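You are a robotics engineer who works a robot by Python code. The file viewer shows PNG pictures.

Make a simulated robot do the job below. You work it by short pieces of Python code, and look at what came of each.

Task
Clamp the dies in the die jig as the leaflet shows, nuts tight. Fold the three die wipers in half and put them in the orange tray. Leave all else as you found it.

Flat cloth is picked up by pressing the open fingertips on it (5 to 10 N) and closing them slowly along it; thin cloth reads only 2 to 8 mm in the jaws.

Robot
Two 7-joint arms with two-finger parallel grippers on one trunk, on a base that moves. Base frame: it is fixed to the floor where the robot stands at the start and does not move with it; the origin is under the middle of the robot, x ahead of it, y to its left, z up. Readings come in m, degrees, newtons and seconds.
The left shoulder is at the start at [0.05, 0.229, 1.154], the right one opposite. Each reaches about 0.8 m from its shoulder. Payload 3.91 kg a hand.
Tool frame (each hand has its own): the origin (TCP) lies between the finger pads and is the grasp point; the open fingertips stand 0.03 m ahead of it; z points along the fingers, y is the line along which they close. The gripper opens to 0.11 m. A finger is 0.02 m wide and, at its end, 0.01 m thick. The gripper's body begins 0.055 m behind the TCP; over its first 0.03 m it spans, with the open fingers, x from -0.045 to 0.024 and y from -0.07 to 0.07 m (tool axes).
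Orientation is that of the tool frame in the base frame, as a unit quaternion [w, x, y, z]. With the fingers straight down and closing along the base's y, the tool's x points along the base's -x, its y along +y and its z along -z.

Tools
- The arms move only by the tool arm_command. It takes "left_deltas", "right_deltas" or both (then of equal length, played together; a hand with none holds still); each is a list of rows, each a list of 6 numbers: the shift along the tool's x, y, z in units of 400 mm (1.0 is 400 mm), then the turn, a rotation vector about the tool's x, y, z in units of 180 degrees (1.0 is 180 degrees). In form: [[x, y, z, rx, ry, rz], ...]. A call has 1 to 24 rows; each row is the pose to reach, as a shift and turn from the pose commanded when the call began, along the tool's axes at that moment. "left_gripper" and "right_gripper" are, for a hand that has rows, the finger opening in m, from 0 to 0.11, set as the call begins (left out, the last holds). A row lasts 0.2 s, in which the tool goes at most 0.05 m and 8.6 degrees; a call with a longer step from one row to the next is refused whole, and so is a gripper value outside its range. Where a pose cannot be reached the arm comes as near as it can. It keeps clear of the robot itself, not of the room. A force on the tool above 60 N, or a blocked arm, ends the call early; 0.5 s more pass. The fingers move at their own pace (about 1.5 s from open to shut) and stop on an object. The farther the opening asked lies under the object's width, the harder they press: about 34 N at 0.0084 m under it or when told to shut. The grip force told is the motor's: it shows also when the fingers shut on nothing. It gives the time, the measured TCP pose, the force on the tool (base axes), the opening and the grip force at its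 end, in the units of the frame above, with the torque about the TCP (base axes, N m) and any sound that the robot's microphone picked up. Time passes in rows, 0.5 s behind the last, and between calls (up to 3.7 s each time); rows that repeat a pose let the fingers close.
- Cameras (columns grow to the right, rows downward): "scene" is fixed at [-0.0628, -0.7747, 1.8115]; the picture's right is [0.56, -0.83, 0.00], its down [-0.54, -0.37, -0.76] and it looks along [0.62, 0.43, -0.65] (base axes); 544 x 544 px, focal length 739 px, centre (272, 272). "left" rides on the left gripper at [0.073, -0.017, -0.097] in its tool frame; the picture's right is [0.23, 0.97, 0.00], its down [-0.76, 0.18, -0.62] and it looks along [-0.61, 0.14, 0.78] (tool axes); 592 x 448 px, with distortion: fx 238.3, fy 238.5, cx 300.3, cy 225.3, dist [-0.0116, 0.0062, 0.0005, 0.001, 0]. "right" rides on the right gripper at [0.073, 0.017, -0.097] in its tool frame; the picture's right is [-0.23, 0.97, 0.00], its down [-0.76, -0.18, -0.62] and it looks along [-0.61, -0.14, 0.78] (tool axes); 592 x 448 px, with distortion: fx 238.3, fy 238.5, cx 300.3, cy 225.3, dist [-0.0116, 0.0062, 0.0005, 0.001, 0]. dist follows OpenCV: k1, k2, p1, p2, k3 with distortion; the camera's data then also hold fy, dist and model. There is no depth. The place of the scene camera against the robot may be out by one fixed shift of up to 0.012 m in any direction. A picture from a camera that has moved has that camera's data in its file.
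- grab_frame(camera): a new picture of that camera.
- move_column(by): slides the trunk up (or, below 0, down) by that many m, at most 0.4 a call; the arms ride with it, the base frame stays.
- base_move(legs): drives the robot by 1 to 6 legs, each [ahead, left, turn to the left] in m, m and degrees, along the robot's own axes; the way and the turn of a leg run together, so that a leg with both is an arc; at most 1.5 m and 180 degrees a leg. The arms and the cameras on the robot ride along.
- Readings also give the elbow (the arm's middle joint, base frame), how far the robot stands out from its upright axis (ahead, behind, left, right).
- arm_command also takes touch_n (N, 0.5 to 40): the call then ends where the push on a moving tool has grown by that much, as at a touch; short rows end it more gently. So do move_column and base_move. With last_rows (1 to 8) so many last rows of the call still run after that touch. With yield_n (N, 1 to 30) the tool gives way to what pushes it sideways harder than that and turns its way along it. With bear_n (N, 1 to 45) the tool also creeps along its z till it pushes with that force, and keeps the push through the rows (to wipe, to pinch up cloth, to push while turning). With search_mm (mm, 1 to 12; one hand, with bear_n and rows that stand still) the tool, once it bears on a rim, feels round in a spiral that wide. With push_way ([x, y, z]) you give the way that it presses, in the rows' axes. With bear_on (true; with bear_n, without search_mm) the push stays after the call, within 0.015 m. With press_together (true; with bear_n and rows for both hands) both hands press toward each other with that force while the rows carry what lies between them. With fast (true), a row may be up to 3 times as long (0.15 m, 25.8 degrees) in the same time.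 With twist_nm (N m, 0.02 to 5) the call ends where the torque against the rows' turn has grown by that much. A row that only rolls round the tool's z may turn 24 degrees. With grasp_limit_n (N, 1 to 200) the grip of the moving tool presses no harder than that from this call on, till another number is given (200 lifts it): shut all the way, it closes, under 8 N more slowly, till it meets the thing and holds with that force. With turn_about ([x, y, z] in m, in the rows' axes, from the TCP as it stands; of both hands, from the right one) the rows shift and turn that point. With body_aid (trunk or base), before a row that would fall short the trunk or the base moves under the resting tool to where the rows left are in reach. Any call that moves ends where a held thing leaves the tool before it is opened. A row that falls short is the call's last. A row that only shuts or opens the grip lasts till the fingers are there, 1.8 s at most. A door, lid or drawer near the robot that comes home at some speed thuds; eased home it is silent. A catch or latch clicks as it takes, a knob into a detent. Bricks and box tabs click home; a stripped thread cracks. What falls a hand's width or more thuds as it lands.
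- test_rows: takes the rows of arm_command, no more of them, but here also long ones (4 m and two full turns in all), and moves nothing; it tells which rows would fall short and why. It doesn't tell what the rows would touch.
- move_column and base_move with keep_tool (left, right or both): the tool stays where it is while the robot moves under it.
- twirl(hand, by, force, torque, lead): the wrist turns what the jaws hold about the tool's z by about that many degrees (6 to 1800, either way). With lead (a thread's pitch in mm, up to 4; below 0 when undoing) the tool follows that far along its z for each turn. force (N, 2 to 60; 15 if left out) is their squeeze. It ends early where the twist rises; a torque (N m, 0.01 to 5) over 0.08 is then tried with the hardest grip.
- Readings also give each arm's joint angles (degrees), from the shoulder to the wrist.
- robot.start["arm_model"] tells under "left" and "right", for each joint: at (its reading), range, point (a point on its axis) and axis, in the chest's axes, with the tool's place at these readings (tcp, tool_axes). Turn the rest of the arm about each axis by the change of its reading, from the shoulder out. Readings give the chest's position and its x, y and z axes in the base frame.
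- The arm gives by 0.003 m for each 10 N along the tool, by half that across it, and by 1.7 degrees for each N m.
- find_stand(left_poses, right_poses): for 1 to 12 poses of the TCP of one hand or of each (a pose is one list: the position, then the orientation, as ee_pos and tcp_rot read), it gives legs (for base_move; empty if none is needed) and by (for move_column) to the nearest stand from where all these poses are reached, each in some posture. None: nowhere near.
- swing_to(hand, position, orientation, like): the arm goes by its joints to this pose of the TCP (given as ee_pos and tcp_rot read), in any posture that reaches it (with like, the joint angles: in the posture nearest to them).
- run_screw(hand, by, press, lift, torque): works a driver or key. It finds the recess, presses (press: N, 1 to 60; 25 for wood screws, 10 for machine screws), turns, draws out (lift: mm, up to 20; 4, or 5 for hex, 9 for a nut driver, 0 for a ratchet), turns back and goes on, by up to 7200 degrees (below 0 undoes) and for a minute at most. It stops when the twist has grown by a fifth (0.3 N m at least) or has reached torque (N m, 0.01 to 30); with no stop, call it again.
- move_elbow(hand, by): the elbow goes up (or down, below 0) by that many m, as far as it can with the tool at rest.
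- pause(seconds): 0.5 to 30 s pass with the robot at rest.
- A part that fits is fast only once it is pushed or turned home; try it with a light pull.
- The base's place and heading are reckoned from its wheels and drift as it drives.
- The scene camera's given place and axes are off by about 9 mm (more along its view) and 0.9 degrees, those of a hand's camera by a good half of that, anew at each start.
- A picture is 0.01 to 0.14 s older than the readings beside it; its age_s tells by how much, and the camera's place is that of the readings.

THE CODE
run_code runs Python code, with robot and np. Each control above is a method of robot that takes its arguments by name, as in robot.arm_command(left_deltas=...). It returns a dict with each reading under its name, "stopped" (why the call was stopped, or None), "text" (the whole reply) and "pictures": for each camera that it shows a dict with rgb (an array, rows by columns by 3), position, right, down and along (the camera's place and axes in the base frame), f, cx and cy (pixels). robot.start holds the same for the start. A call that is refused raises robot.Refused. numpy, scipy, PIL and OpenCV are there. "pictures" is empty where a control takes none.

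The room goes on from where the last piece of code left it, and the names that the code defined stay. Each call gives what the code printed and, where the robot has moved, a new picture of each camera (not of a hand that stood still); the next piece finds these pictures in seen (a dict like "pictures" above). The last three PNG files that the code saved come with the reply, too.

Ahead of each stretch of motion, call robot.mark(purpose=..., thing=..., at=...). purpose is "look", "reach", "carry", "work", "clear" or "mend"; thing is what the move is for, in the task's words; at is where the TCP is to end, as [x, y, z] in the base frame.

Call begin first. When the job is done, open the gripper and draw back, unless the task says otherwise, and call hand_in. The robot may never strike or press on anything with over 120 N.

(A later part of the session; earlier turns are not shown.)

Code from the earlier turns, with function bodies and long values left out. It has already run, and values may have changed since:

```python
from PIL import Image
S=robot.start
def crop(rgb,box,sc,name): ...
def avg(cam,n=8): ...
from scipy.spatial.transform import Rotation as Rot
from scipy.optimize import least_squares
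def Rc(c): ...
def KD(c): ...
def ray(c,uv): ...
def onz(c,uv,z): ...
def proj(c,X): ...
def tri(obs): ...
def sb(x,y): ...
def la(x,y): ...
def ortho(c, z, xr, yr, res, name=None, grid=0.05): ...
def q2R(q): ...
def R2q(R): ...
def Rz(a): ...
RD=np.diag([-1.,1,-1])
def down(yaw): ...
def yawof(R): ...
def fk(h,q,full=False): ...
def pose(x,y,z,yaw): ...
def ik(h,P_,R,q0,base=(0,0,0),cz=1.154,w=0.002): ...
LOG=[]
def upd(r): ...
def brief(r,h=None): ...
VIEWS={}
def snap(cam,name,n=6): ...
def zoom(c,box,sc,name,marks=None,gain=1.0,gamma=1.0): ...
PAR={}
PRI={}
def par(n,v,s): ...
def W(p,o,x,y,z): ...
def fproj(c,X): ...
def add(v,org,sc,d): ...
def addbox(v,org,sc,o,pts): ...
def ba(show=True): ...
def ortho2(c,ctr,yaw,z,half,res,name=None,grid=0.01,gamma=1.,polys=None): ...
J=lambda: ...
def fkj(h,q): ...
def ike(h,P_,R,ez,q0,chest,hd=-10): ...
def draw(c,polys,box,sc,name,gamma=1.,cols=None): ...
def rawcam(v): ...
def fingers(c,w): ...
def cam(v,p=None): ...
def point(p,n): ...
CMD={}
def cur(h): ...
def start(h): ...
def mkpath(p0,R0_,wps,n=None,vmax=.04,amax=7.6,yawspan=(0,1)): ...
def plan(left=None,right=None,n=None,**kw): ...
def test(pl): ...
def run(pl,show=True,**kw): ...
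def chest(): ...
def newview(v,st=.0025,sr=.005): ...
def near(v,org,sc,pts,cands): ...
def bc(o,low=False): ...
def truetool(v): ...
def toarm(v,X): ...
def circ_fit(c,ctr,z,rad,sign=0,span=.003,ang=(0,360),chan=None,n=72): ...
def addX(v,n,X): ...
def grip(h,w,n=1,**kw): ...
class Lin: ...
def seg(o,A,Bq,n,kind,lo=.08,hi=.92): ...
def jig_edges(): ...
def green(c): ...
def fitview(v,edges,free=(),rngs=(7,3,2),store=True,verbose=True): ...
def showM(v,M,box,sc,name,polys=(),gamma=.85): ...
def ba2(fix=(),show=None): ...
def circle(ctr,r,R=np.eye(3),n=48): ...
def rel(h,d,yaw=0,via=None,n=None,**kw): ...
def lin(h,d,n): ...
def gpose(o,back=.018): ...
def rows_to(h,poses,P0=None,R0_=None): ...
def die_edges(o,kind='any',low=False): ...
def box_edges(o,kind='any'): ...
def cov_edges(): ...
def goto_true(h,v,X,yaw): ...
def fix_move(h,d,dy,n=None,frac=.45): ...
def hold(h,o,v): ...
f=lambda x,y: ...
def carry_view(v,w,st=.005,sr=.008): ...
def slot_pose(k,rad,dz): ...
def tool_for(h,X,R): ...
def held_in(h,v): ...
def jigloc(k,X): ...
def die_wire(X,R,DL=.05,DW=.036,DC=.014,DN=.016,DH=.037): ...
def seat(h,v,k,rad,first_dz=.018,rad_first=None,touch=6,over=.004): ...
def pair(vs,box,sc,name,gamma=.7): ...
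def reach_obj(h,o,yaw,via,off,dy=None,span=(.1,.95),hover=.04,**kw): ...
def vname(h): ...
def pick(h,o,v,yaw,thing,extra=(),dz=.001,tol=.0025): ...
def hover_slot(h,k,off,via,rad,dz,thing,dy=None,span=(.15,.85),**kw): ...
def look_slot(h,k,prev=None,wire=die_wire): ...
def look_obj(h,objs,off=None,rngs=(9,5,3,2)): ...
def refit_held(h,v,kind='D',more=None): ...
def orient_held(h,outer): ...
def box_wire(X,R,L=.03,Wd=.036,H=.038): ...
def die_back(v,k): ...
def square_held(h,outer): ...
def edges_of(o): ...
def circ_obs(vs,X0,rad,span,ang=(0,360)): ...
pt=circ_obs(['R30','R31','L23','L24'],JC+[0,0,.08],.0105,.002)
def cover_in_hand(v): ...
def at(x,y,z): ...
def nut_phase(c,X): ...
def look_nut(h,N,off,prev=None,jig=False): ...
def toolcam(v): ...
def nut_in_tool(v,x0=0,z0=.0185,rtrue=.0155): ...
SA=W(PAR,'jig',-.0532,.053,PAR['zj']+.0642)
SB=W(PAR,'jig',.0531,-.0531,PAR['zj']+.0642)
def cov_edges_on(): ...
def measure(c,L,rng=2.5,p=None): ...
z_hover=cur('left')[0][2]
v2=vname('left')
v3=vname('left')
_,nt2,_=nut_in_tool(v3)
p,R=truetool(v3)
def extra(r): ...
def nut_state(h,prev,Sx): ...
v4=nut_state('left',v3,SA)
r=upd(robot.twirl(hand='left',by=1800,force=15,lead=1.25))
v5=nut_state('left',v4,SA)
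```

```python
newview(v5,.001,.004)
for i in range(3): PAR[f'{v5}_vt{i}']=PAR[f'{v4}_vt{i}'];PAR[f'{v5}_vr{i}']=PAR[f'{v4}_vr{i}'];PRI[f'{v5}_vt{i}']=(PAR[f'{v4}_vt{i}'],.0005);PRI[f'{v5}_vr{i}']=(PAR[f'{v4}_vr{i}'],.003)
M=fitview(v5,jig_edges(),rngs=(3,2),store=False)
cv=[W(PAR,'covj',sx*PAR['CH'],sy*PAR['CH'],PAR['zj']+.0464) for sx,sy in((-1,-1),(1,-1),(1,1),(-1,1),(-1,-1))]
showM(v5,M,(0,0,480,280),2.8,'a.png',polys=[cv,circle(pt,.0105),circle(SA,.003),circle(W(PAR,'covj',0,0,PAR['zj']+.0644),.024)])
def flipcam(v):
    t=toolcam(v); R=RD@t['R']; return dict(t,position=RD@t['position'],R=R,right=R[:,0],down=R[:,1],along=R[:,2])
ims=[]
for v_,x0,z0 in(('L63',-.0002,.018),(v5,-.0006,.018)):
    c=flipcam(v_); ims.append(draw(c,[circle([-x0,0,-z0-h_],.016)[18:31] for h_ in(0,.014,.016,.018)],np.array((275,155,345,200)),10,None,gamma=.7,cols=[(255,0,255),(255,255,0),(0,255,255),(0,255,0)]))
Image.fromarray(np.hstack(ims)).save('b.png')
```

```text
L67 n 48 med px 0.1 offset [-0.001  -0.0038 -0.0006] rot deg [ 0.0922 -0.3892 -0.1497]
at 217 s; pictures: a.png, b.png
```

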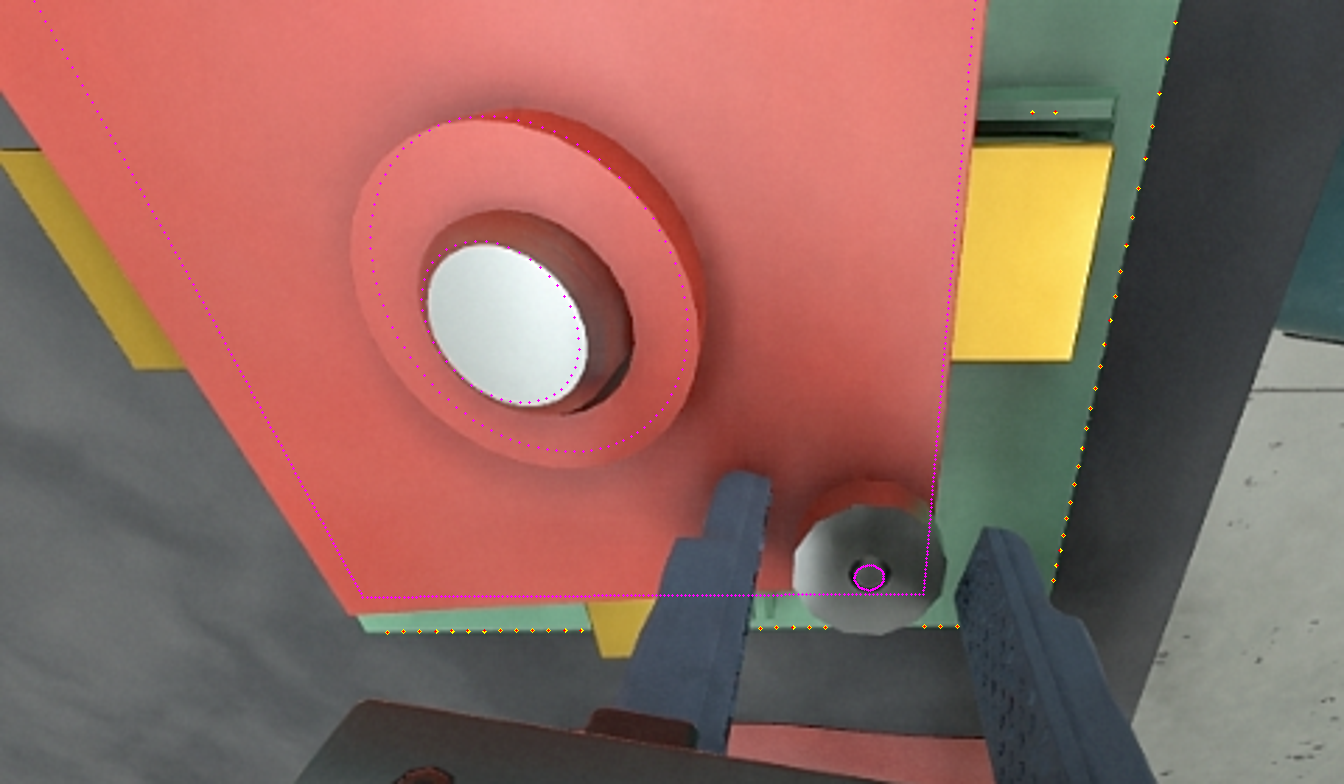

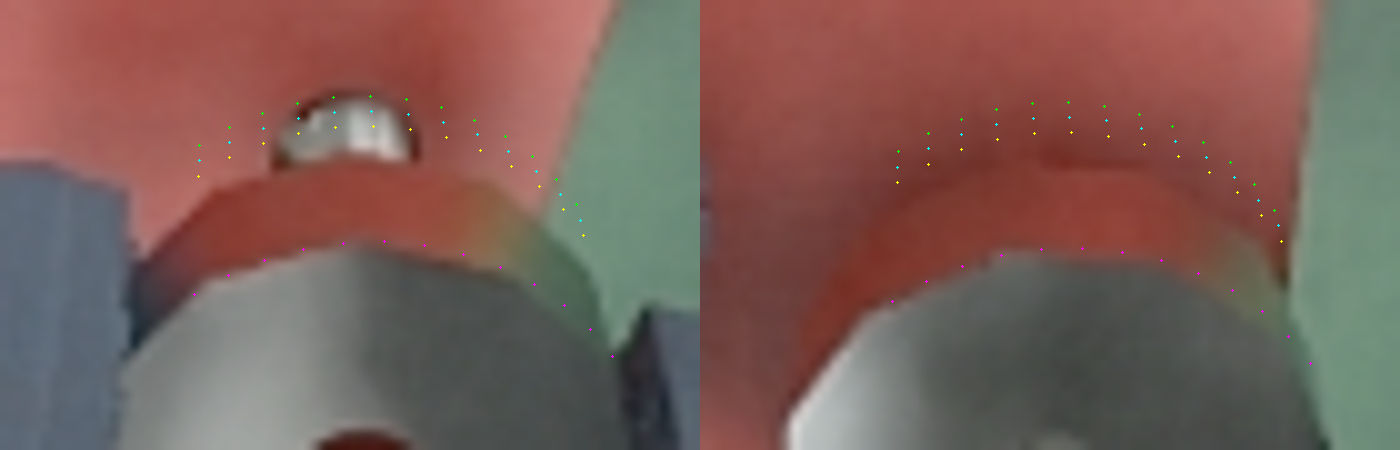

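```python
class Lin6(Lin):
    def X(s,p):
        L=sum(v*(1. if k=='1' else p[k]) for k,v in s.t.items())
        return L@(Rz(np.degrees(p['jig_a']))@Rot.from_rotvec([p['c6_rx'],p['c6_ry'],p['c6_rz']]).as_matrix()).T+W(p,'jig',p['c6_x'],p['c6_y'],p['zj']+p['c6_z'])
    def T(s,p): return s.tan@Rz(np.degrees(p['jig_a'])).T
    def sub(s,m): return Lin6(s.o,{k:v[m] for k,v in s.t.items()},s.tan[m],s.kind)
def cover6(v,init=(0,0,0),rngs=(14,8,4,2),verbose=True):
    ex,ey=np.eye(3)[0],np.eye(3)[1]; V=[{'CH':sx*ex+sy*ey} for sx,sy in((-1,-1),(1,-1),(1,1),(-1,1))]
    E=[seg('c6',V[i],V[(i+1)%4],30,'rg',.03,.97) for i in range(4)]; E=[Lin6(e.o,e.t,e.tan,e.kind) for e in E]
    names=['c6_x','c6_y','c6_z','c6_rx','c6_ry','c6_rz']; m=np.array([0,0,.0464,0,0,0]); s=np.array([.001,.001,.01,.1,.1,.02]); x=m+[0,0,init[0],init[1],init[2],0]; c=cam(v)
    for rng in rngs:
        p=dict(PAR);p.update(zip(names,x)); M=[a for a in[measure(c,L,rng,p) for L in E] if len(a[1])]
        def res(x):
            p=dict(PAR);p.update(zip(names,x)); return np.r_[np.concatenate([((fproj(c,L.X(p))-uv)*n).sum(1)/.4 for L,uv,n in M]),(x-m)/s]
        r=least_squares(res,x,x_scale=s,loss='cauchy',f_scale=max(1,rng/2)); x=r.x
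    Rm=Rot.from_rotvec(x[3:]).as_matrix(); hA=x[2]+(Rm@[-.053,.053,0])[2]; hB=x[2]+(Rm@[.053,-.053,0])[2]
    print(v,'cover xyz',x[:3],'rot deg',np.degrees(x[3:]),'top at A %.4f at B %.4f'%(hA,hB),'n',[len(a[1]) for a in M],'med',round(np.median(np.abs(r.fun))*.4,2)); return x
x=cover6(v5,(.003,-.04,-.04)); cover6(v4); cover6('L63'); cover6('R58b')
sc4=snap('scene','sc4'); pair([seen['scene'],sc4],(110,160,260,280),4.5,'a.png',gamma=1)
```

```text
L67 cover xyz [-0.0009  0.0001  0.054 ] rot deg [-3.8875 -4.4091 -0.2013] top at A 0.0463 at B 0.0616 n [20, 18, 20] med 0.04
L66 cover xyz [0.0002 0.0001 0.0467] rot deg [ 0.7113 -0.0652 -0.1044] top at A 0.0473 at B 0.0461 n [17, 19, 20] med 0.03
L63 cover xyz [0.0004 0.0003 0.0466] rot deg [ 0.8025  0.171  -0.2397] top at A 0.0475 at B 0.0457 n [17, 21, 22] med 0.09
R58b cover xyz [ 0.0007 -0.0004  0.0466] rot deg [ 0.2224 -0.1433  0.1603] top at A 0.0466 at B 0.0465 n [12, 27, 28, 8] med 0.06
at 217 s; pictures: a.png
```

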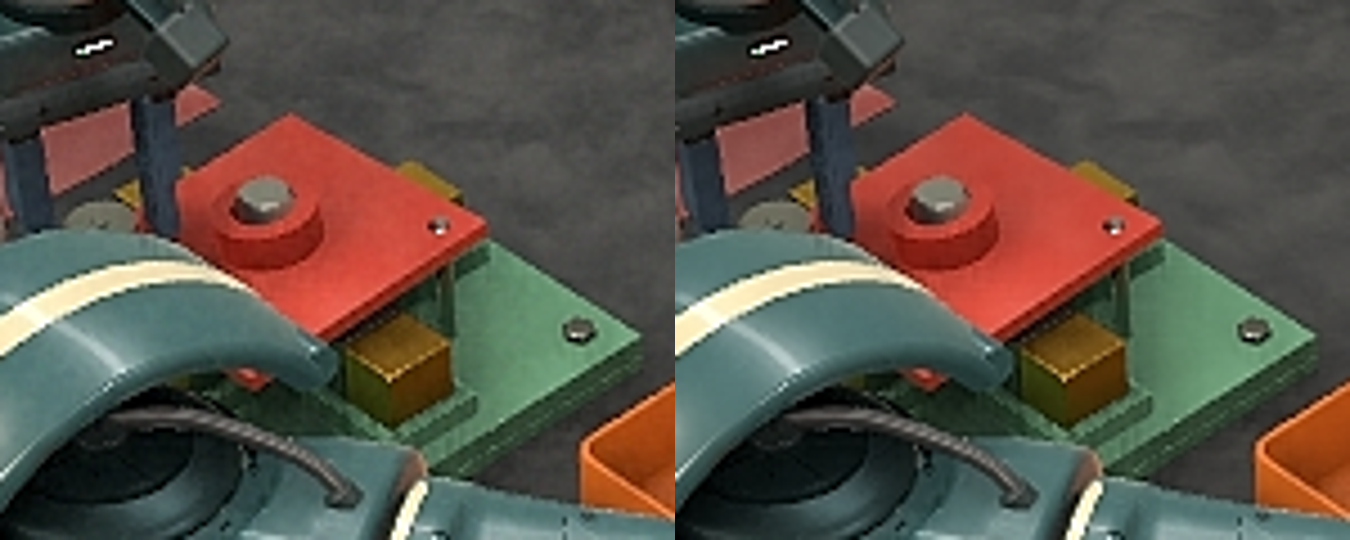

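```python
robot.mark(purpose='mend',thing='nuts',at=[.755,.1066,.949])
r=upd(robot.twirl(hand='left',by=-180,force=34,torque=1.2,lead=-1.25)); CMD['left']=None; LOG.append(r['text']); brief(r,'left'); extra(r)
def cover_state(h,prev,init=(0,0,0)):
    v=vname(h); snap(h,v); newview(v,.001,.004)
    for i in range(3): PAR[f'{v}_vt{i}']=PAR[f'{prev}_vt{i}'];PAR[f'{v}_vr{i}']=PAR[f'{prev}_vr{i}'];PRI[f'{v}_vt{i}']=(PAR[f'{prev}_vt{i}'],.0006);PRI[f'{v}_vr{i}']=(0,.005)
    M=fitview(v,jig_edges(),rngs=(4,2),store=False); x=cover6(v,init); nut_in_tool(v); return v
v6=cover_state('left',v5,(.002,-.02,-.02))
sc=snap('scene','sc5'); zoom(sc,(110,160,260,280),6,'a.png')
```

```text
t=228.1 stop=None
 left pos [0.755, 0.1065, 0.9492] yaw 65.9 F [0.3, 0.3, -0.8] T [-0.04, 0.05, 0.01] w 0.0450 grip 0.0 q [63.7, 47.7, -64.4, 134.4, -98.4, 104.9, -22.5]
[] {'left_mean force': [0.07, 0.47, -2.17], 'right_mean force': [0.34, -0.4, -0.55], 'fingers rolled': -180.0, 'strokes': 3}
L68 n 67 med px 0.12 offset [-0.0005 -0.0039  0.    ] rot deg [-0.1275 -0.1125 -0.0445]
L68 cover xyz [0.0005 0.0002 0.0481] rot deg [0.0483 0.1192 0.075 ] top at A 0.0483 at B 0.0480 n [23, 19, 20] med 0.05
L68 at assumed z [-0.0009 -0.0001  0.0185] r 0.01558 rh 0.0042 phase 7.8 by size [-0.0005 -0.0002  0.0179]
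at 228 s; pictures: scene, a.png
```

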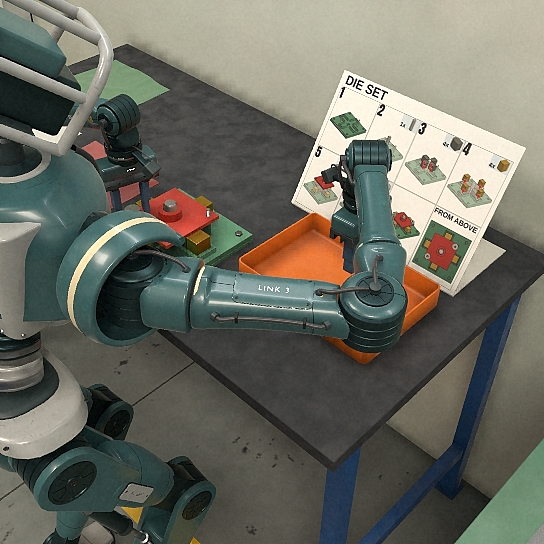

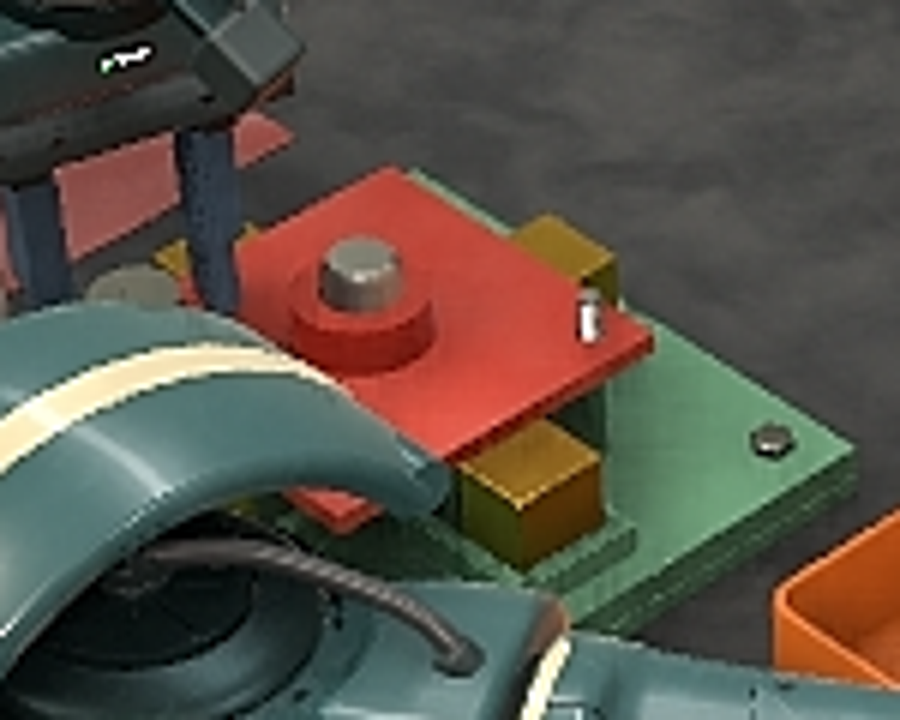

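```python
pR,RR=start('right'); pL,RL=start('left'); offR=np.array([.0015,.003,.0015])
hR=SB-offR+[0,0,.0345+.010]
pl=plan(left=dict(p=[pL+[0,0,.04],[.78,.22,1.015],[.84,.40,1.02]],R=RL),right=dict(p=[[.838,-.15,.995],hR+[0,-.01,.015],hR],R=RR))
t=test(pl); assert 'every row' in t
for (a,_),(b,_) in zip(pl['left'],pl['right']): print(np.round(a,3),np.round(b,3))
robot.mark(purpose='carry',thing='nuts',at=[float(x) for x in hR-[0,0,.021]])
run(pl)
v=vname('right'); snap('right',v); newview(v,.002,.005)
for i in range(3): PAR[f'{v}_vt{i}']=offR[i]; PRI[f'{v}_vt{i}']=(offR[i],.001)
M=fitview(v,jig_edges(),rngs=(6,3,2)); cover6(v)
_,nt,_=nut_in_tool(v); p,R=truetool(v); print('nut top rel stud top',p+R@nt-SB)
showM(v,M,(130,20,490,280),3.4,'a.png',polys=[circle(SB,.003),circle(SB-[0,0,.017],.004)],gamma=.75)
ortho2(cam(v),SB,0,PAR['zj']+.0472,.012,.00004,'b.png',grid=.002,gamma=.7)
```

```text
10 rows: every row is in reach
[0.755 0.106 0.97 ] [ 0.831 -0.34   0.991]
[0.759 0.124 1.001] [ 0.833 -0.299  0.993]
[0.767 0.163 1.009] [ 0.835 -0.258  0.994]
[0.776 0.203 1.014] [ 0.836 -0.217  0.995]
[0.786 0.243 1.016] [ 0.837 -0.176  0.995]
[0.798 0.283 1.018] [ 0.838 -0.135  0.995]
[0.811 0.322 1.019] [ 0.839 -0.094  0.994]
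[0.825 0.361 1.02 ] [ 0.839 -0.054  0.991]
[0.836 0.388 1.02 ] [ 0.84  -0.027  0.983]
[0.84 0.4  1.02] [ 0.84  -0.022  0.972]
t=230.6 stop=None
 left pos [0.8404, 0.4001, 1.02] yaw 65.8 F [0.4, 0.1, -0.7] T [-0.01, 0.06, 0.0] w 0.0450 grip 0.0 q [72.7, 91.5, -62.1, 109.1, -84.9, 100.1, -86.0]
t=230.6 stop=None
 right pos [0.8392, -0.0216, 0.9724] yaw -96.6 F [0.0, 0.2, -0.5] T [-0.02, -0.01, 0.0] w 0.0288 grip 33.7 q [87.1, 6.8, -84.6, 89.6, -93.0, 94.8, -10.9]
R69 n 62 med px 0.01 offset [0.0001 0.0037 0.0017] rot deg [ 0.4277 -0.0755 -0.031 ]
R69 cover xyz [0.0032 0.001  0.0367] rot deg [-0.0552 15.2276 -0.0233] top at A 0.0505 at B 0.0228 n [14, 23, 24] med 0.13
R69 at assumed z [0.0009 0.0003 0.0185] r 0.0155 rh 0.00409 phase -7.7 by size [0.0009 0.0003 0.0185]
nut top rel stud top [-0.0014  0.0018  0.0264]
at 231 s; pictures: scene, right, left, a.png, b.png
```

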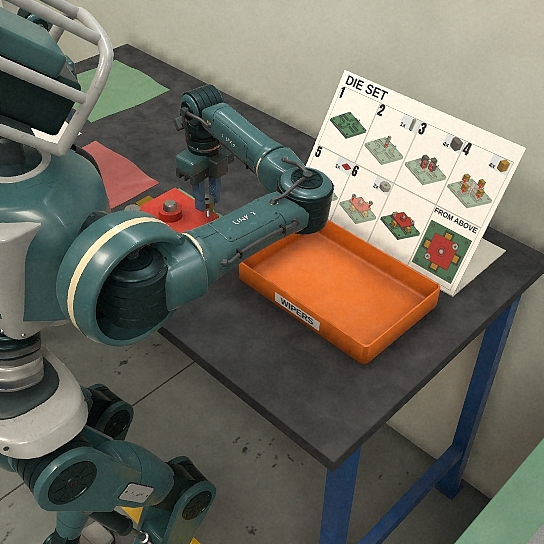

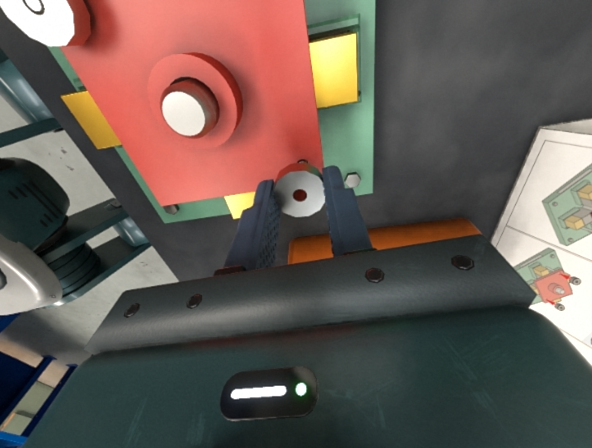

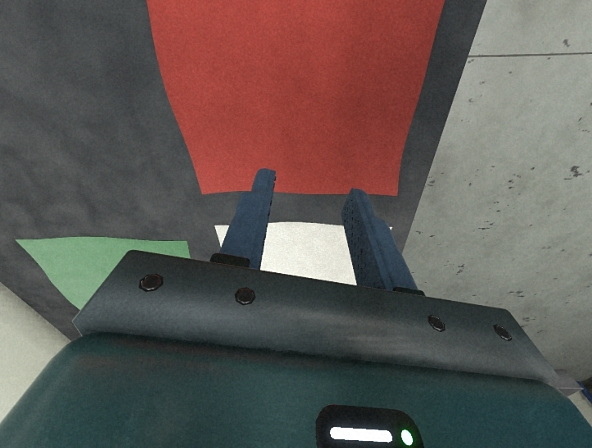

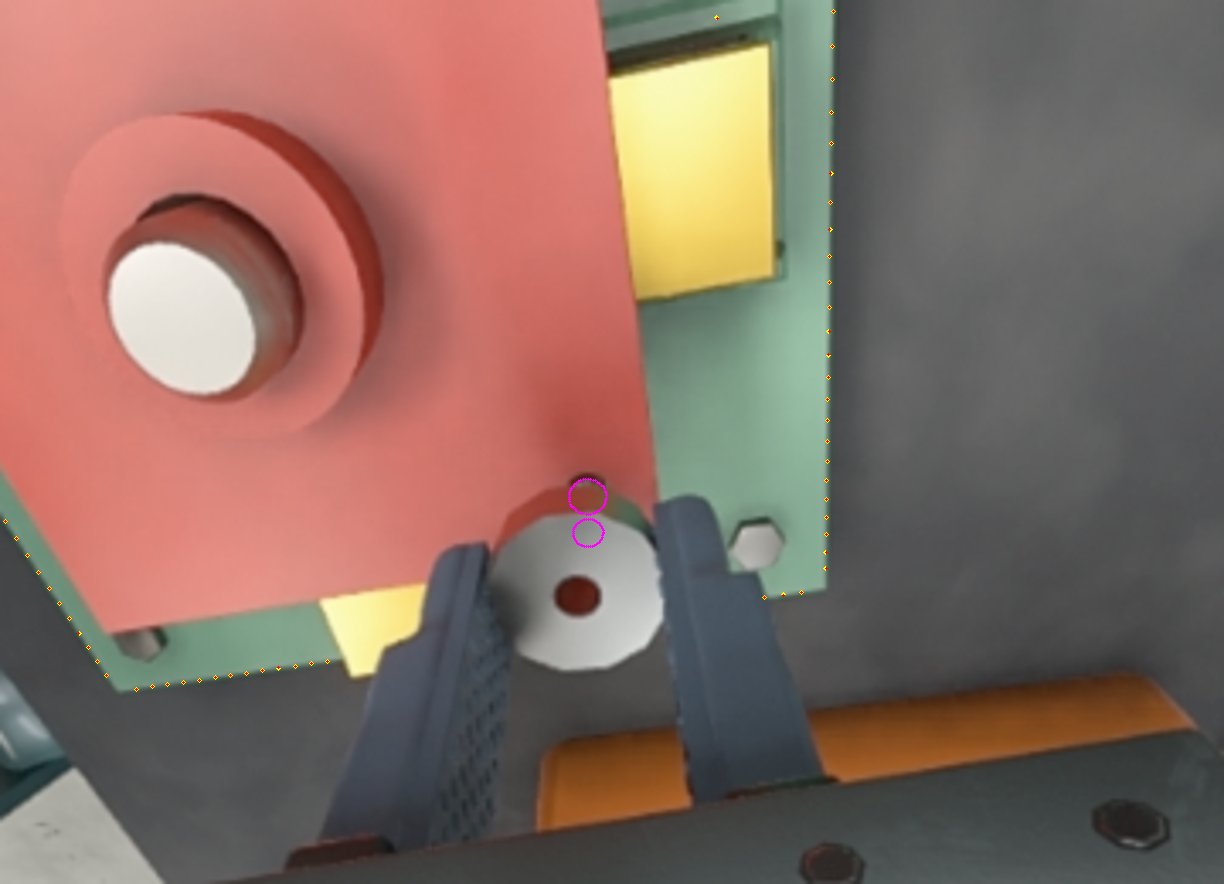

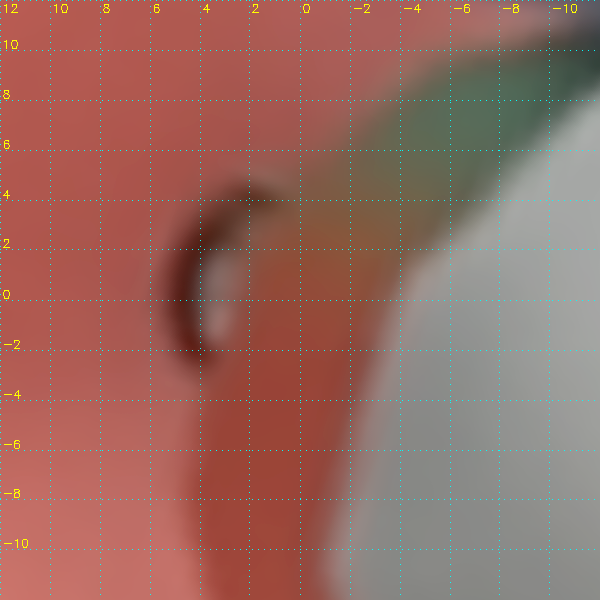

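```python
cover6(v,rngs=(4,2))
p,R=start('right'); z_hover=cur('right')[0][2]
rows=[(p+[.0014,-.0017,-dz],R) for dz in(.005,.009,.013,.017,.021,.024,.027)]
r=run({'right':rows},touch_n=4); print('went down',z_hover-cur('right')[0][2])
v2=vname('right'); snap('right',v2); carry_view(v2,v); M=fitview(v2,jig_edges(),rngs=(3,2))
_,nt2,_=nut_in_tool(v2); p,R=truetool(v2); print('nut top rel stud top',p+R@nt2-SB)
zoom(VIEWS[v2],(240,135,365,245),7,'a.png',gamma=.8)
```

```text
R69 cover xyz [0.0002 0.0005 0.0475] rot deg [-0.0847  0.2978 -0.0306] top at A 0.0477 at B 0.0473 n [18, 20, 24] med 0.08
  right off by [-0.0001  0.0006  0.0058]
t=232.5 stop=stopped in row 7 (right hand): the force on the tool changed by as much as was asked; the commanded pose now lies on the row's line, as far along as the tool got
 right pos [0.8409, -0.0228, 0.951] yaw -96.6 F [0.4, 0.3, 0.9] T [0.03, 0.06, 0.02] w 0.0288 grip 33.6 q [85.2, 7.1, -86.3, 89.3, -94.8, 92.9, -11.5]
went down 0.021400000000000086
R70 n 44 med px 0.11 offset [0.     0.0038 0.0018] rot deg [ 0.6394 -0.0189  0.0176]
R70 at assumed z [0.001  0.0002 0.0185] r 0.01557 rh 0.00416 phase -8.1 by size [0.0014 0.0003 0.0179]
nut top rel stud top [0.0002 0.0013 0.0057]
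at 232 s; pictures: scene, right, a.png
```

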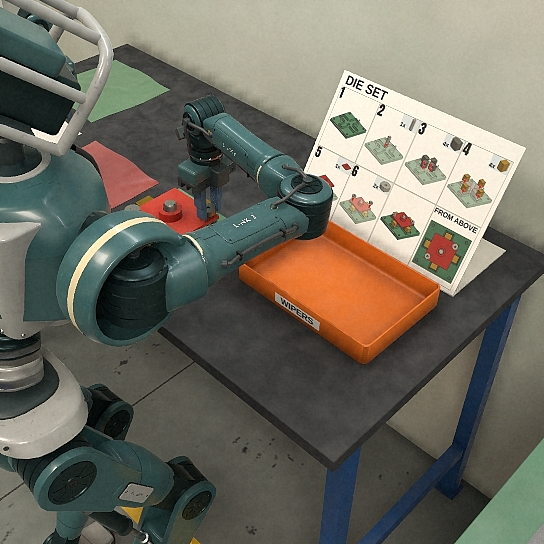

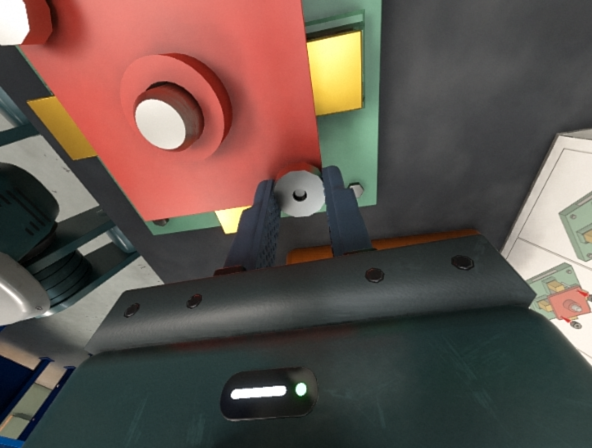

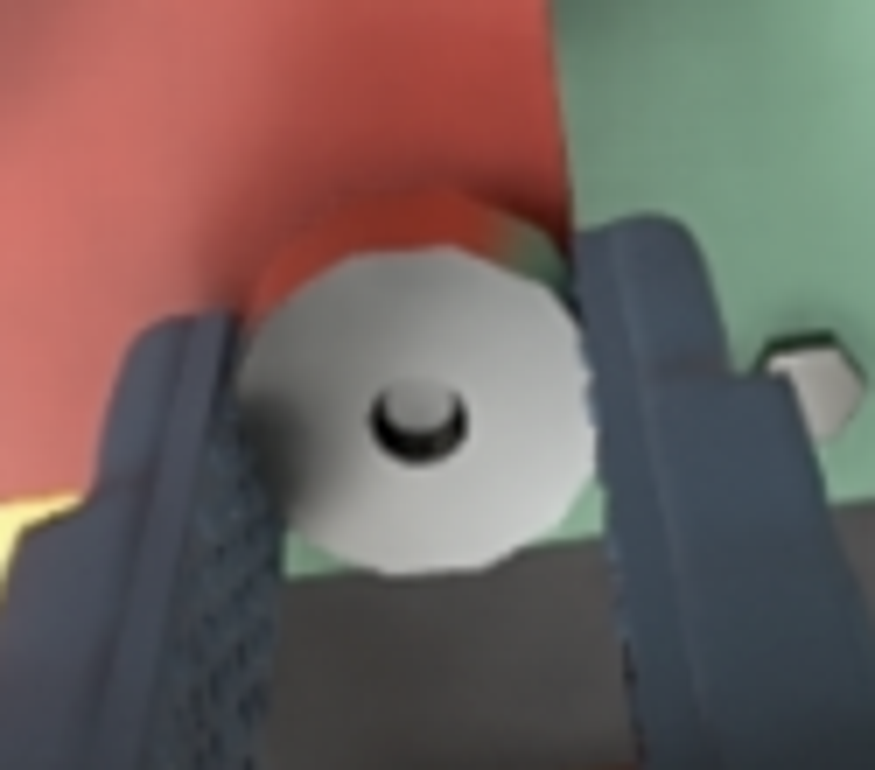

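```python
robot.mark(purpose='work',thing='nuts',at=[.841,-.0228,.947])
r=upd(robot.twirl(hand='right',by=1800,force=15,lead=1.25,torque=0.25)); CMD['right']=None; LOG.append(r['text']); brief(r,'right'); extra(r)
def cover_state(h,prev,init=(0,0,0),rngs=(4,2)):
    v=vname(h); snap(h,v); newview(v,.001,.004)
    for i in range(3): PAR[f'{v}_vt{i}']=PAR[f'{prev}_vt{i}'];PAR[f'{v}_vr{i}']=PAR[f'{prev}_vr{i}'];PRI[f'{v}_vt{i}']=(PAR[f'{prev}_vt{i}'],.0006);PRI[f'{v}_vr{i}']=(0,.005)
    M=fitview(v,jig_edges(),rngs=(4,2),store=False); x=cover6(v,init,rngs); nut_in_tool(v); return v
v3=cover_state('right',v2)
zoom(VIEWS[v3],(200,100,420,280),4.5,'a.png',gamma=.8)
```

```text
t=286.6 stop=the twist at the wrist rose to the torque asked for
 right pos [0.841, -0.0214, 0.946] yaw -121.8 F [0.0, -0.4, 0.5] T [0.05, 0.0, 0.01] w 0.0450 grip 0.0 q [86.6, 7.0, -88.7, 89.3, -93.7, 90.5, 14.0]
[] {'left_mean force': [0.2, 0.55, -0.65], 'right_mean force': [-0.13, -0.37, 0.35], 'fingers rolled': 1098.0, 'strokes': 10}
R71 n 39 med px 0.04 offset [0.0007 0.0046 0.0013] rot deg [ 0.1735  0.146  -0.1089]
R71 cover xyz [0.0009 0.0021 0.0483] rot deg [-0.7573 -0.3334  0.13  ] top at A 0.0472 at B 0.0493 n [9, 24, 24] med 0.12
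R71 at assumed z [-0.0014  0.      0.0185] r 0.01575 rh 0.00423 phase -8.3 by size [-0.0002  0.0003  0.0166]
at 287 s; pictures: scene, right, a.png
```

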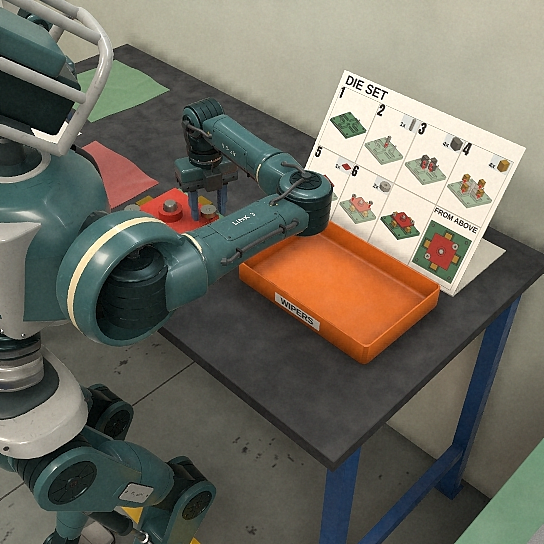

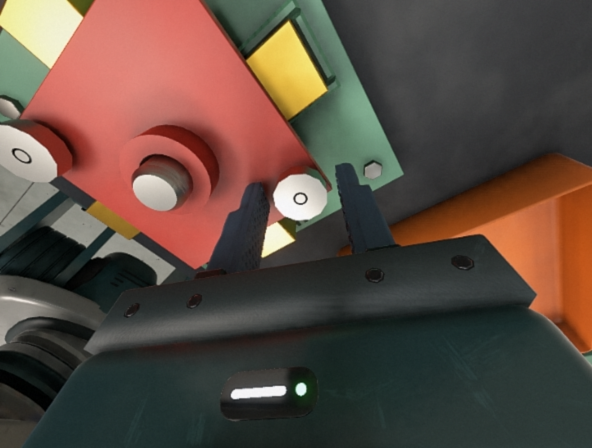

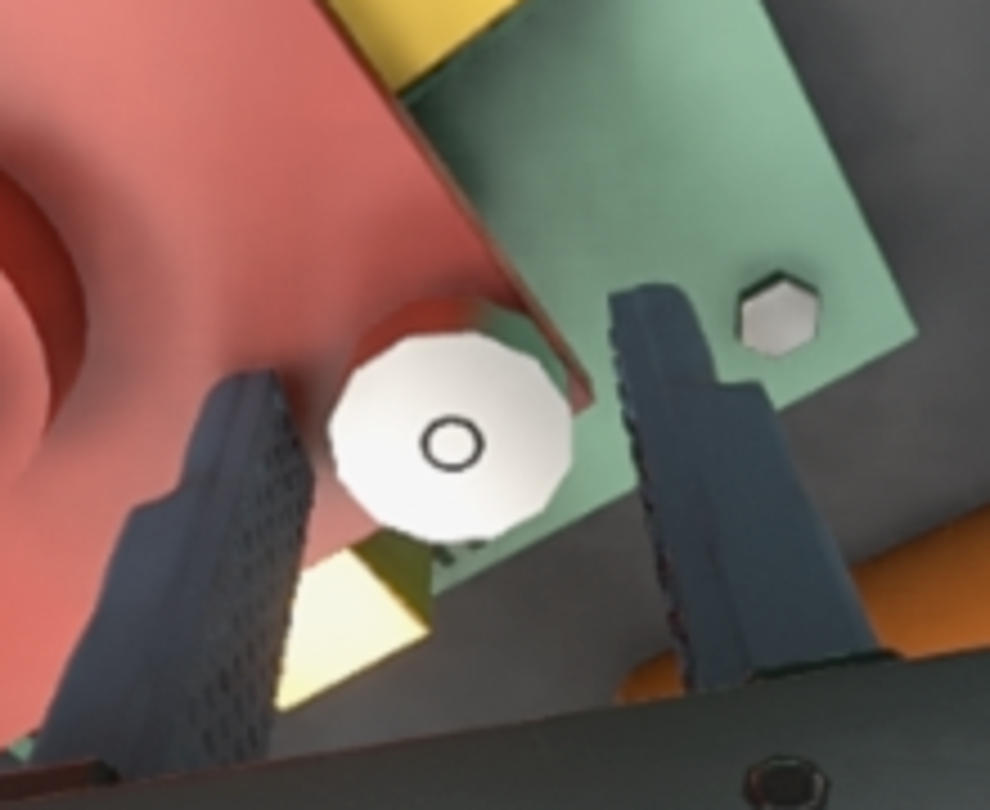

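```python
r=upd(robot.twirl(hand='right',by=120,force=34,lead=1.25,torque=0.9)); CMD['right']=None; LOG.append(r['text']); brief(r,'right'); extra(r)
v4=cover_state('right',v3)
```

```text
t=294.1 stop=None
 right pos [0.8407, -0.0207, 0.9458] yaw 118.2 F [0.3, -0.5, 0.3] T [0.07, 0.05, 0.01] w 0.0450 grip 0.0 q [84.6, 6.6, -86.5, 89.0, -95.6, 92.7, 133.8]
[] {'left_mean force': [0.17, 0.52, -0.59], 'right_mean force': [0.49, -0.33, 0.48], 'fingers rolled': 120.0, 'strokes': 2}
R72 n 61 med px 0.04 offset [0.0015 0.0049 0.0007] rot deg [ 0.0167  0.0662 -0.1457]
R72 cover xyz [0.0007 0.0002 0.0486] rot deg [-2.0017  2.6125  0.743 ] top at A 0.0492 at B 0.0480 n [21, 8] med 0.1
R72 at assumed z [-0.0012 -0.0004  0.0185] r 0.01561 rh 0.00423 phase 2.2 by size [-0.0007 -0.0003  0.0177]
at 294 s; pictures: scene, right
```

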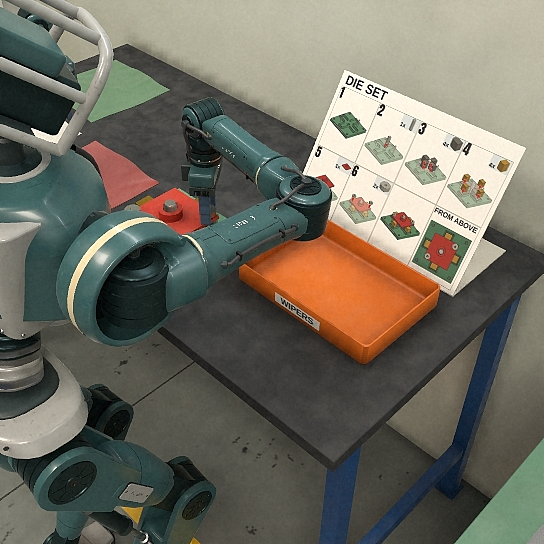

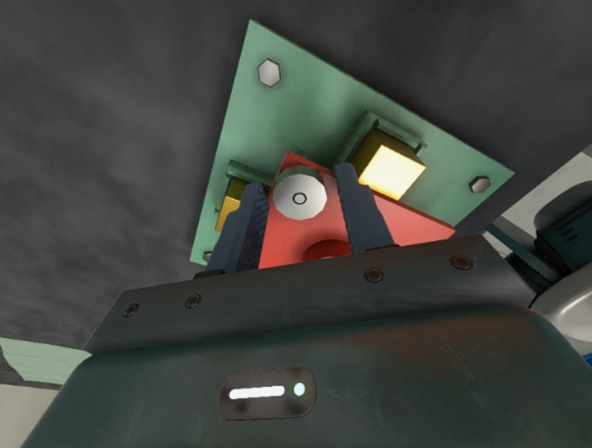

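```python
def roll_test(h,deg,n=2,**kw):
    rows=[[0,0,0,0,0,deg*(i+1)/n/180] for i in range(n)]
    r=upd(robot.arm_command(**{h+'_deltas':rows},**kw)); CMD[h]=None; brief(r,h); extra(r)
    v=vname(h); snap(h,v,4); t=flipcam(v); X=np.array([0,0,-.0175])
    for it in range(2): X,r_,ph,e=nut_phase(t,X)
    yw=yawof(cur(h)[1]); print('   nut phase in tool %.1f, in base %.1f (mod 30)'%((ph+15)%30-15,(ph+yw)%30)); return r
grip('right',0)
roll_test('right',14,n=3,twist_nm=1.0)
```

```text
t=294.7 stop=None
 right pos [0.8407, -0.0207, 0.9457] yaw 118.2 F [0.5, -0.3, 0.3] T [0.02, 0.1, 0.01] w 0.0310 grip 33.8 q [84.6, 6.7, -86.5, 89.0, -95.6, 92.7, 133.9]
t=295.7 stop=None
 right pos [0.8407, -0.0207, 0.9457] yaw 104.1 F [0.1, -0.5, 0.0] T [0.03, 0.0, -0.01] w 0.0299 grip 34.0 q [84.3, 6.7, -86.2, 89.2, -96.1, 92.9, 148.1]
[] {"right joints allow a turn about the tool's z of": [20.0, -320.0]}
   nut phase in tool -14.0, in base 0.2 (mod 30)
at 296 s; pictures: scene, right
```

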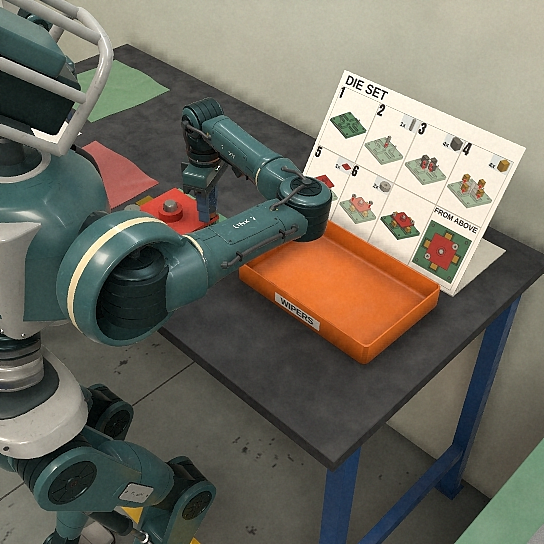

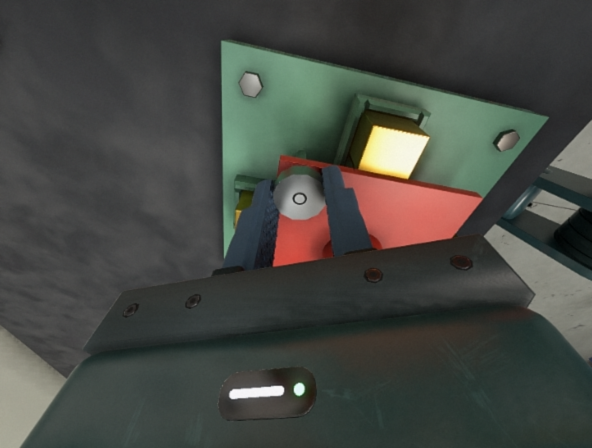

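```python
r=roll_test('right',18,n=1,twist_nm=0.45); print(r['text'][-500:])
```

```text
t=296.6 stop=stopped in row 1 (right hand): the torque grew by the amount asked; the commanded pose is now the measured one
 right pos [0.8409, -0.0203, 0.9457] yaw 92.6 F [0.4, -0.7, 0.7] T [0.01, -0.13, 0.22] w 0.0295 grip 34.1 q [84.0, 6.7, -85.7, 89.0, -96.2, 93.2, 159.4]
[] {"right joints allow a turn about the tool's z of": [10.0, -330.0], 'stopped in row 1 (right hand)': 'the torque grew by the amount asked; the commanded pose is now the measured one'}
   nut phase in tool -2.3, in base 0.3 (mod 30)
6.7, -85.7, 89.0, -96.2, 93.2, 159.4]
right_elbow: [0.729, -0.2999, 1.1199]
right joints allow a turn about the tool's z of: [10.0, -330.0]
trunk travel left (down, up): [-0.371, 0.132]
robot x, y, heading: [0.4172, 0.0044, -10.0]
stands out: [0.48, 0.3, 0.6, 0.3]
chest position: [0.4181, 0.0039, 1.1509]
chest axes: [[0.9849, -0.1733, -0.0001], [0.1733, 0.9849, 0.0], [0.0001, 0.0, 1.0]]
stopped in row 1 (right hand): the torque grew by the amount asked; the commanded pose is now the measured one
at 297 s; pictures: scene, right
```

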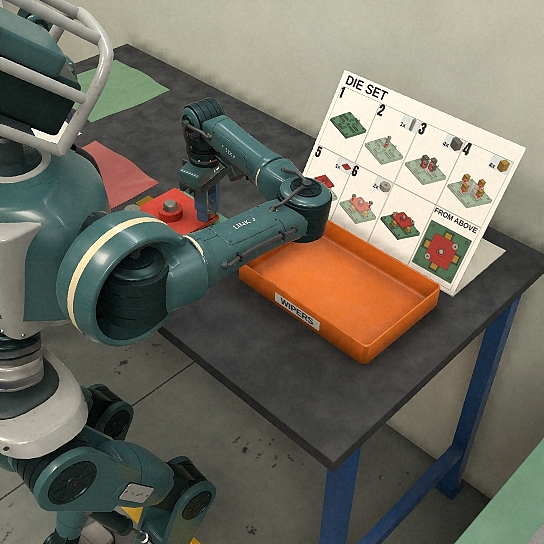

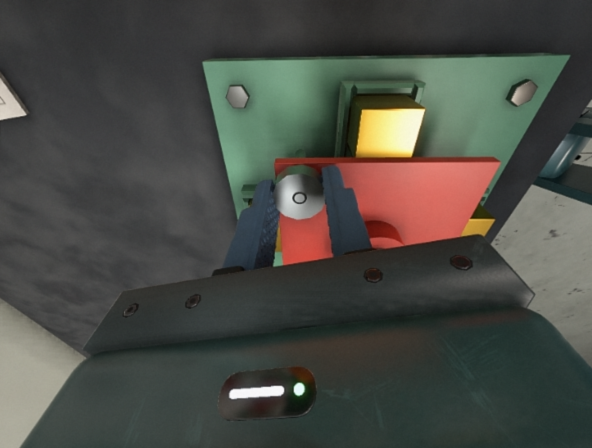

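```python
robot.mark(purpose='clear',thing='nuts',at=[.835,-.01,.99])
grip('right',.046); p,R=start('right'); offR=np.array([0,.002,.001]); hA=SA-offR+[0,0,.0175+.022]
pl=plan(right=dict(p=[p+[0,0,.035],[.80,.04,.997],hA+[.002,-.003,.022],hA],R=down(-136.3),dy=-136.3-(yawof(R)-360),span=(.03,1)))
t=test(pl); assert 'every row' in t; print([(np.round(a_,3).tolist(),round(yawof(b))) for a_,b in pl['right']])
robot.mark(purpose='reach',thing='nuts',at=[float(x) for x in hA-[0,0,.022]])
run(pl)
v=vname('right'); snap('right',v); newview(v,.002,.005)
for i in range(3): PAR[f'{v}_vt{i}']=offR[i]; PRI[f'{v}_vt{i}']=(offR[i],.0015)
M=fitview(v,jig_edges(),rngs=(6,3,2)); cover6(v,rngs=(4,2)); a_,nt,_=nut_in_tool(v,0,.04); p,R=truetool(v); print('stud in tool',R.T@(SA-p))
```

```text
t=297.1 stop=None
 right pos [0.8409, -0.0203, 0.9457] yaw 92.6 F [0.3, -0.2, 0.5] T [0.01, 0.04, 0.01] w 0.0454 grip 0.1 q [84.0, 6.7, -85.7, 89.0, -96.2, 93.1, 159.4]
18 rows: every row is in reach
[([0.841, -0.02, 0.96], 95), ([0.841, -0.02, 0.977], 103), ([0.837, -0.014, 0.987], 111), ([0.83, -0.005, 0.99], 119), ([0.824, 0.004, 0.993], 128), ([0.818, 0.013, 0.994], 136), ([0.813, 0.022, 0.996], 144), ([0.807, 0.03, 0.997], 152), ([0.802, 0.038, 0.997], 160), ([0.796, 0.046, 0.997], 168), ([0.79, 0.054, 0.997], 176), ([0.784, 0.062, 0.996], -176), ([0.777, 0.071, 0.996], -168), ([0.771, 0.08, 0.995], -160), ([0.763, 0.09, 0.993], -152), ([0.756, 0.1, 0.987], -144), ([0.755, 0.102, 0.974], -139), ([0.755, 0.102, 0.968], -136)]
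t=301.2 stop=None
 right pos [0.7546, 0.1024, 0.9681] yaw -136.3 F [0.2, 0.0, 0.1] T [-0.01, 0.02, 0.01] w 0.0454 grip 0.1 q [87.6, -12.4, -86.7, 88.1, -92.6, 93.6, 46.8]
R75 n 55 med px 0.11 offset [-0.0005  0.0025  0.    ] rot deg [ 0.2972  0.0351 -0.0104]
R75 cover xyz [-0.0002  0.0015  0.0477] rot deg [-0.4511 -0.2059 -0.1401] top at A 0.0471 at B 0.0483 n [15, 21, 25, 10] med 0.12
R75 at assumed z [-0.0005  0.0006  0.04  ] r 0.01568 rh 0.00426 phase 0.1 by size [0.0003 0.0008 0.0384]
stud in tool [-0.0003  0.0011  0.0389]
at 301 s; pictures: scene, right
```

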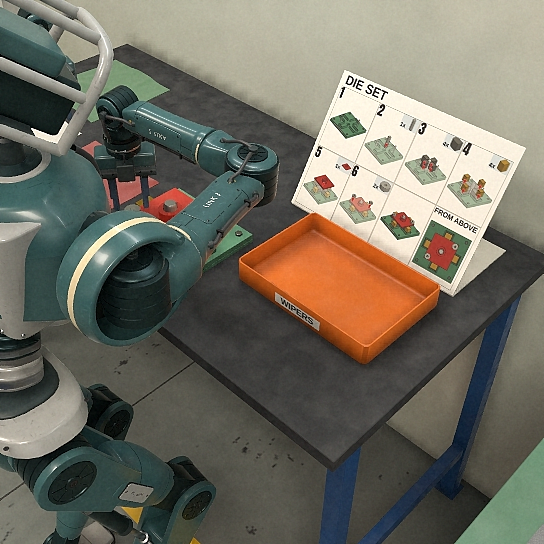

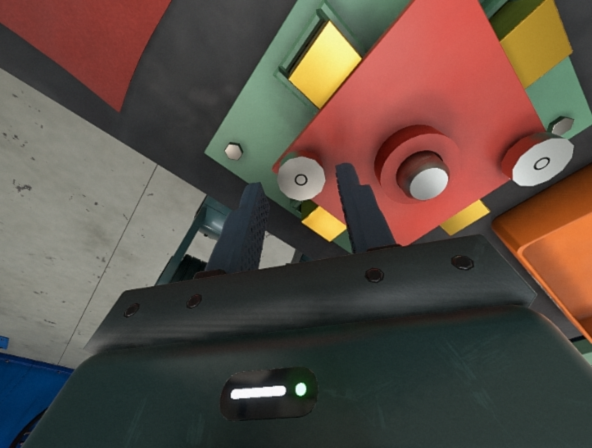

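```python
p,R=start('right'); d=R@np.array([0,.0008,.0215]); run(rel('right',d,n=3))
robot.mark(purpose='work',thing='nuts',at=[float(x) for x in cur('right')[0]])
grip('right',0)
r=roll_test('right',22,n=1,twist_nm=0.8)
```

```text
t=302.2 stop=None
 right pos [0.755, 0.102, 0.946] yaw -136.4 F [0.1, -0.2, 0.4] T [0.01, 0.0, 0.0] w 0.0454 grip 0.0 q [85.7, -12.2, -89.1, 88.1, -94.5, 91.6, 46.6]
t=303.0 stop=None
 right pos [0.7548, 0.1022, 0.9464] yaw -136.4 F [-0.4, -0.1, 0.4] T [0.04, -0.04, 0.01] w 0.0310 grip 34.1 q [85.7, -12.2, -89.1, 88.1, -94.4, 91.6, 46.6]
t=303.8 stop=None
 right pos [0.7548, 0.1024, 0.9462] yaw -158.4 F [-0.4, 1.6, 0.4] T [0.11, 0.02, 0.18] w 0.0292 grip 33.7 q [85.4, -12.3, -88.8, 88.2, -94.8, 91.9, 68.7]
[] {"right joints allow a turn about the tool's z of": [110.0, -240.0]}
   nut phase in tool -8.1, in base 13.4 (mod 30)
at 304 s; pictures: scene, right
```

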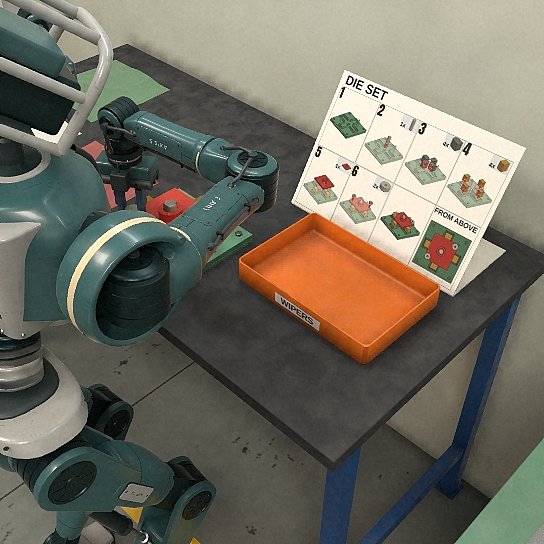

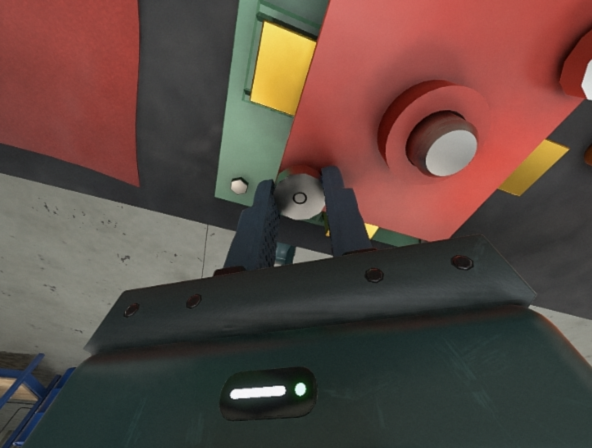

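```python
r=roll_test('right',69,n=3,twist_nm=0.7)
```

```text
t=305.1 stop=None
 right pos [0.756, 0.1022, 0.9461] yaw 132.5 F [1.6, 1.5, 0.5] T [0.13, -0.04, 0.1] w 0.0306 grip 33.8 q [82.9, -12.4, -86.9, 87.9, -97.3, 94.3, 137.3]
[] {"right joints allow a turn about the tool's z of": [30.0, -310.0]}
   nut phase in tool -3.6, in base 8.9 (mod 30)
at 305 s; pictures: scene, right
```

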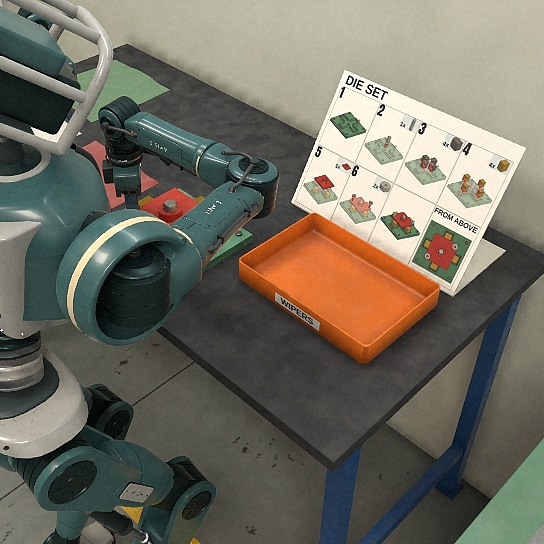

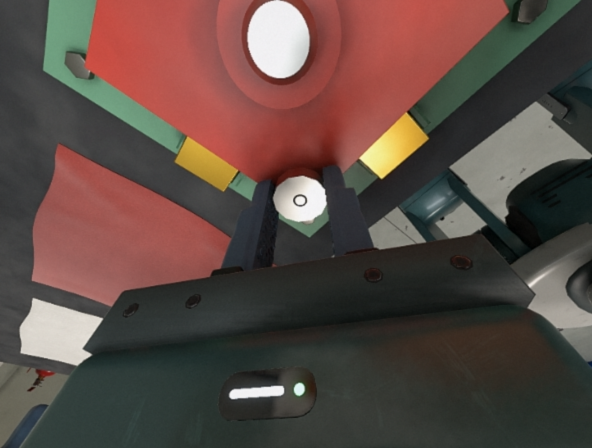

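```python
r=roll_test('right',18,n=1,twist_nm=0.45)
```

```text
t=306.0 stop=stopped in row 1 (right hand): the torque grew by the amount asked; the commanded pose is now the measured one
 right pos [0.7559, 0.1019, 0.9462] yaw 116.2 F [0.5, 0.8, 0.2] T [0.01, 0.02, 0.09] w 0.0295 grip 34.1 q [82.5, -12.4, -86.6, 88.0, -97.8, 94.7, 153.5]
[] {"right joints allow a turn about the tool's z of": [20.0, -320.0], 'stopped in row 1 (right hand)': 'the torque grew by the amount asked; the commanded pose is now the measured one'}
   nut phase in tool 12.2, in base 8.5 (mod 30)
at 306 s; pictures: scene, right
```

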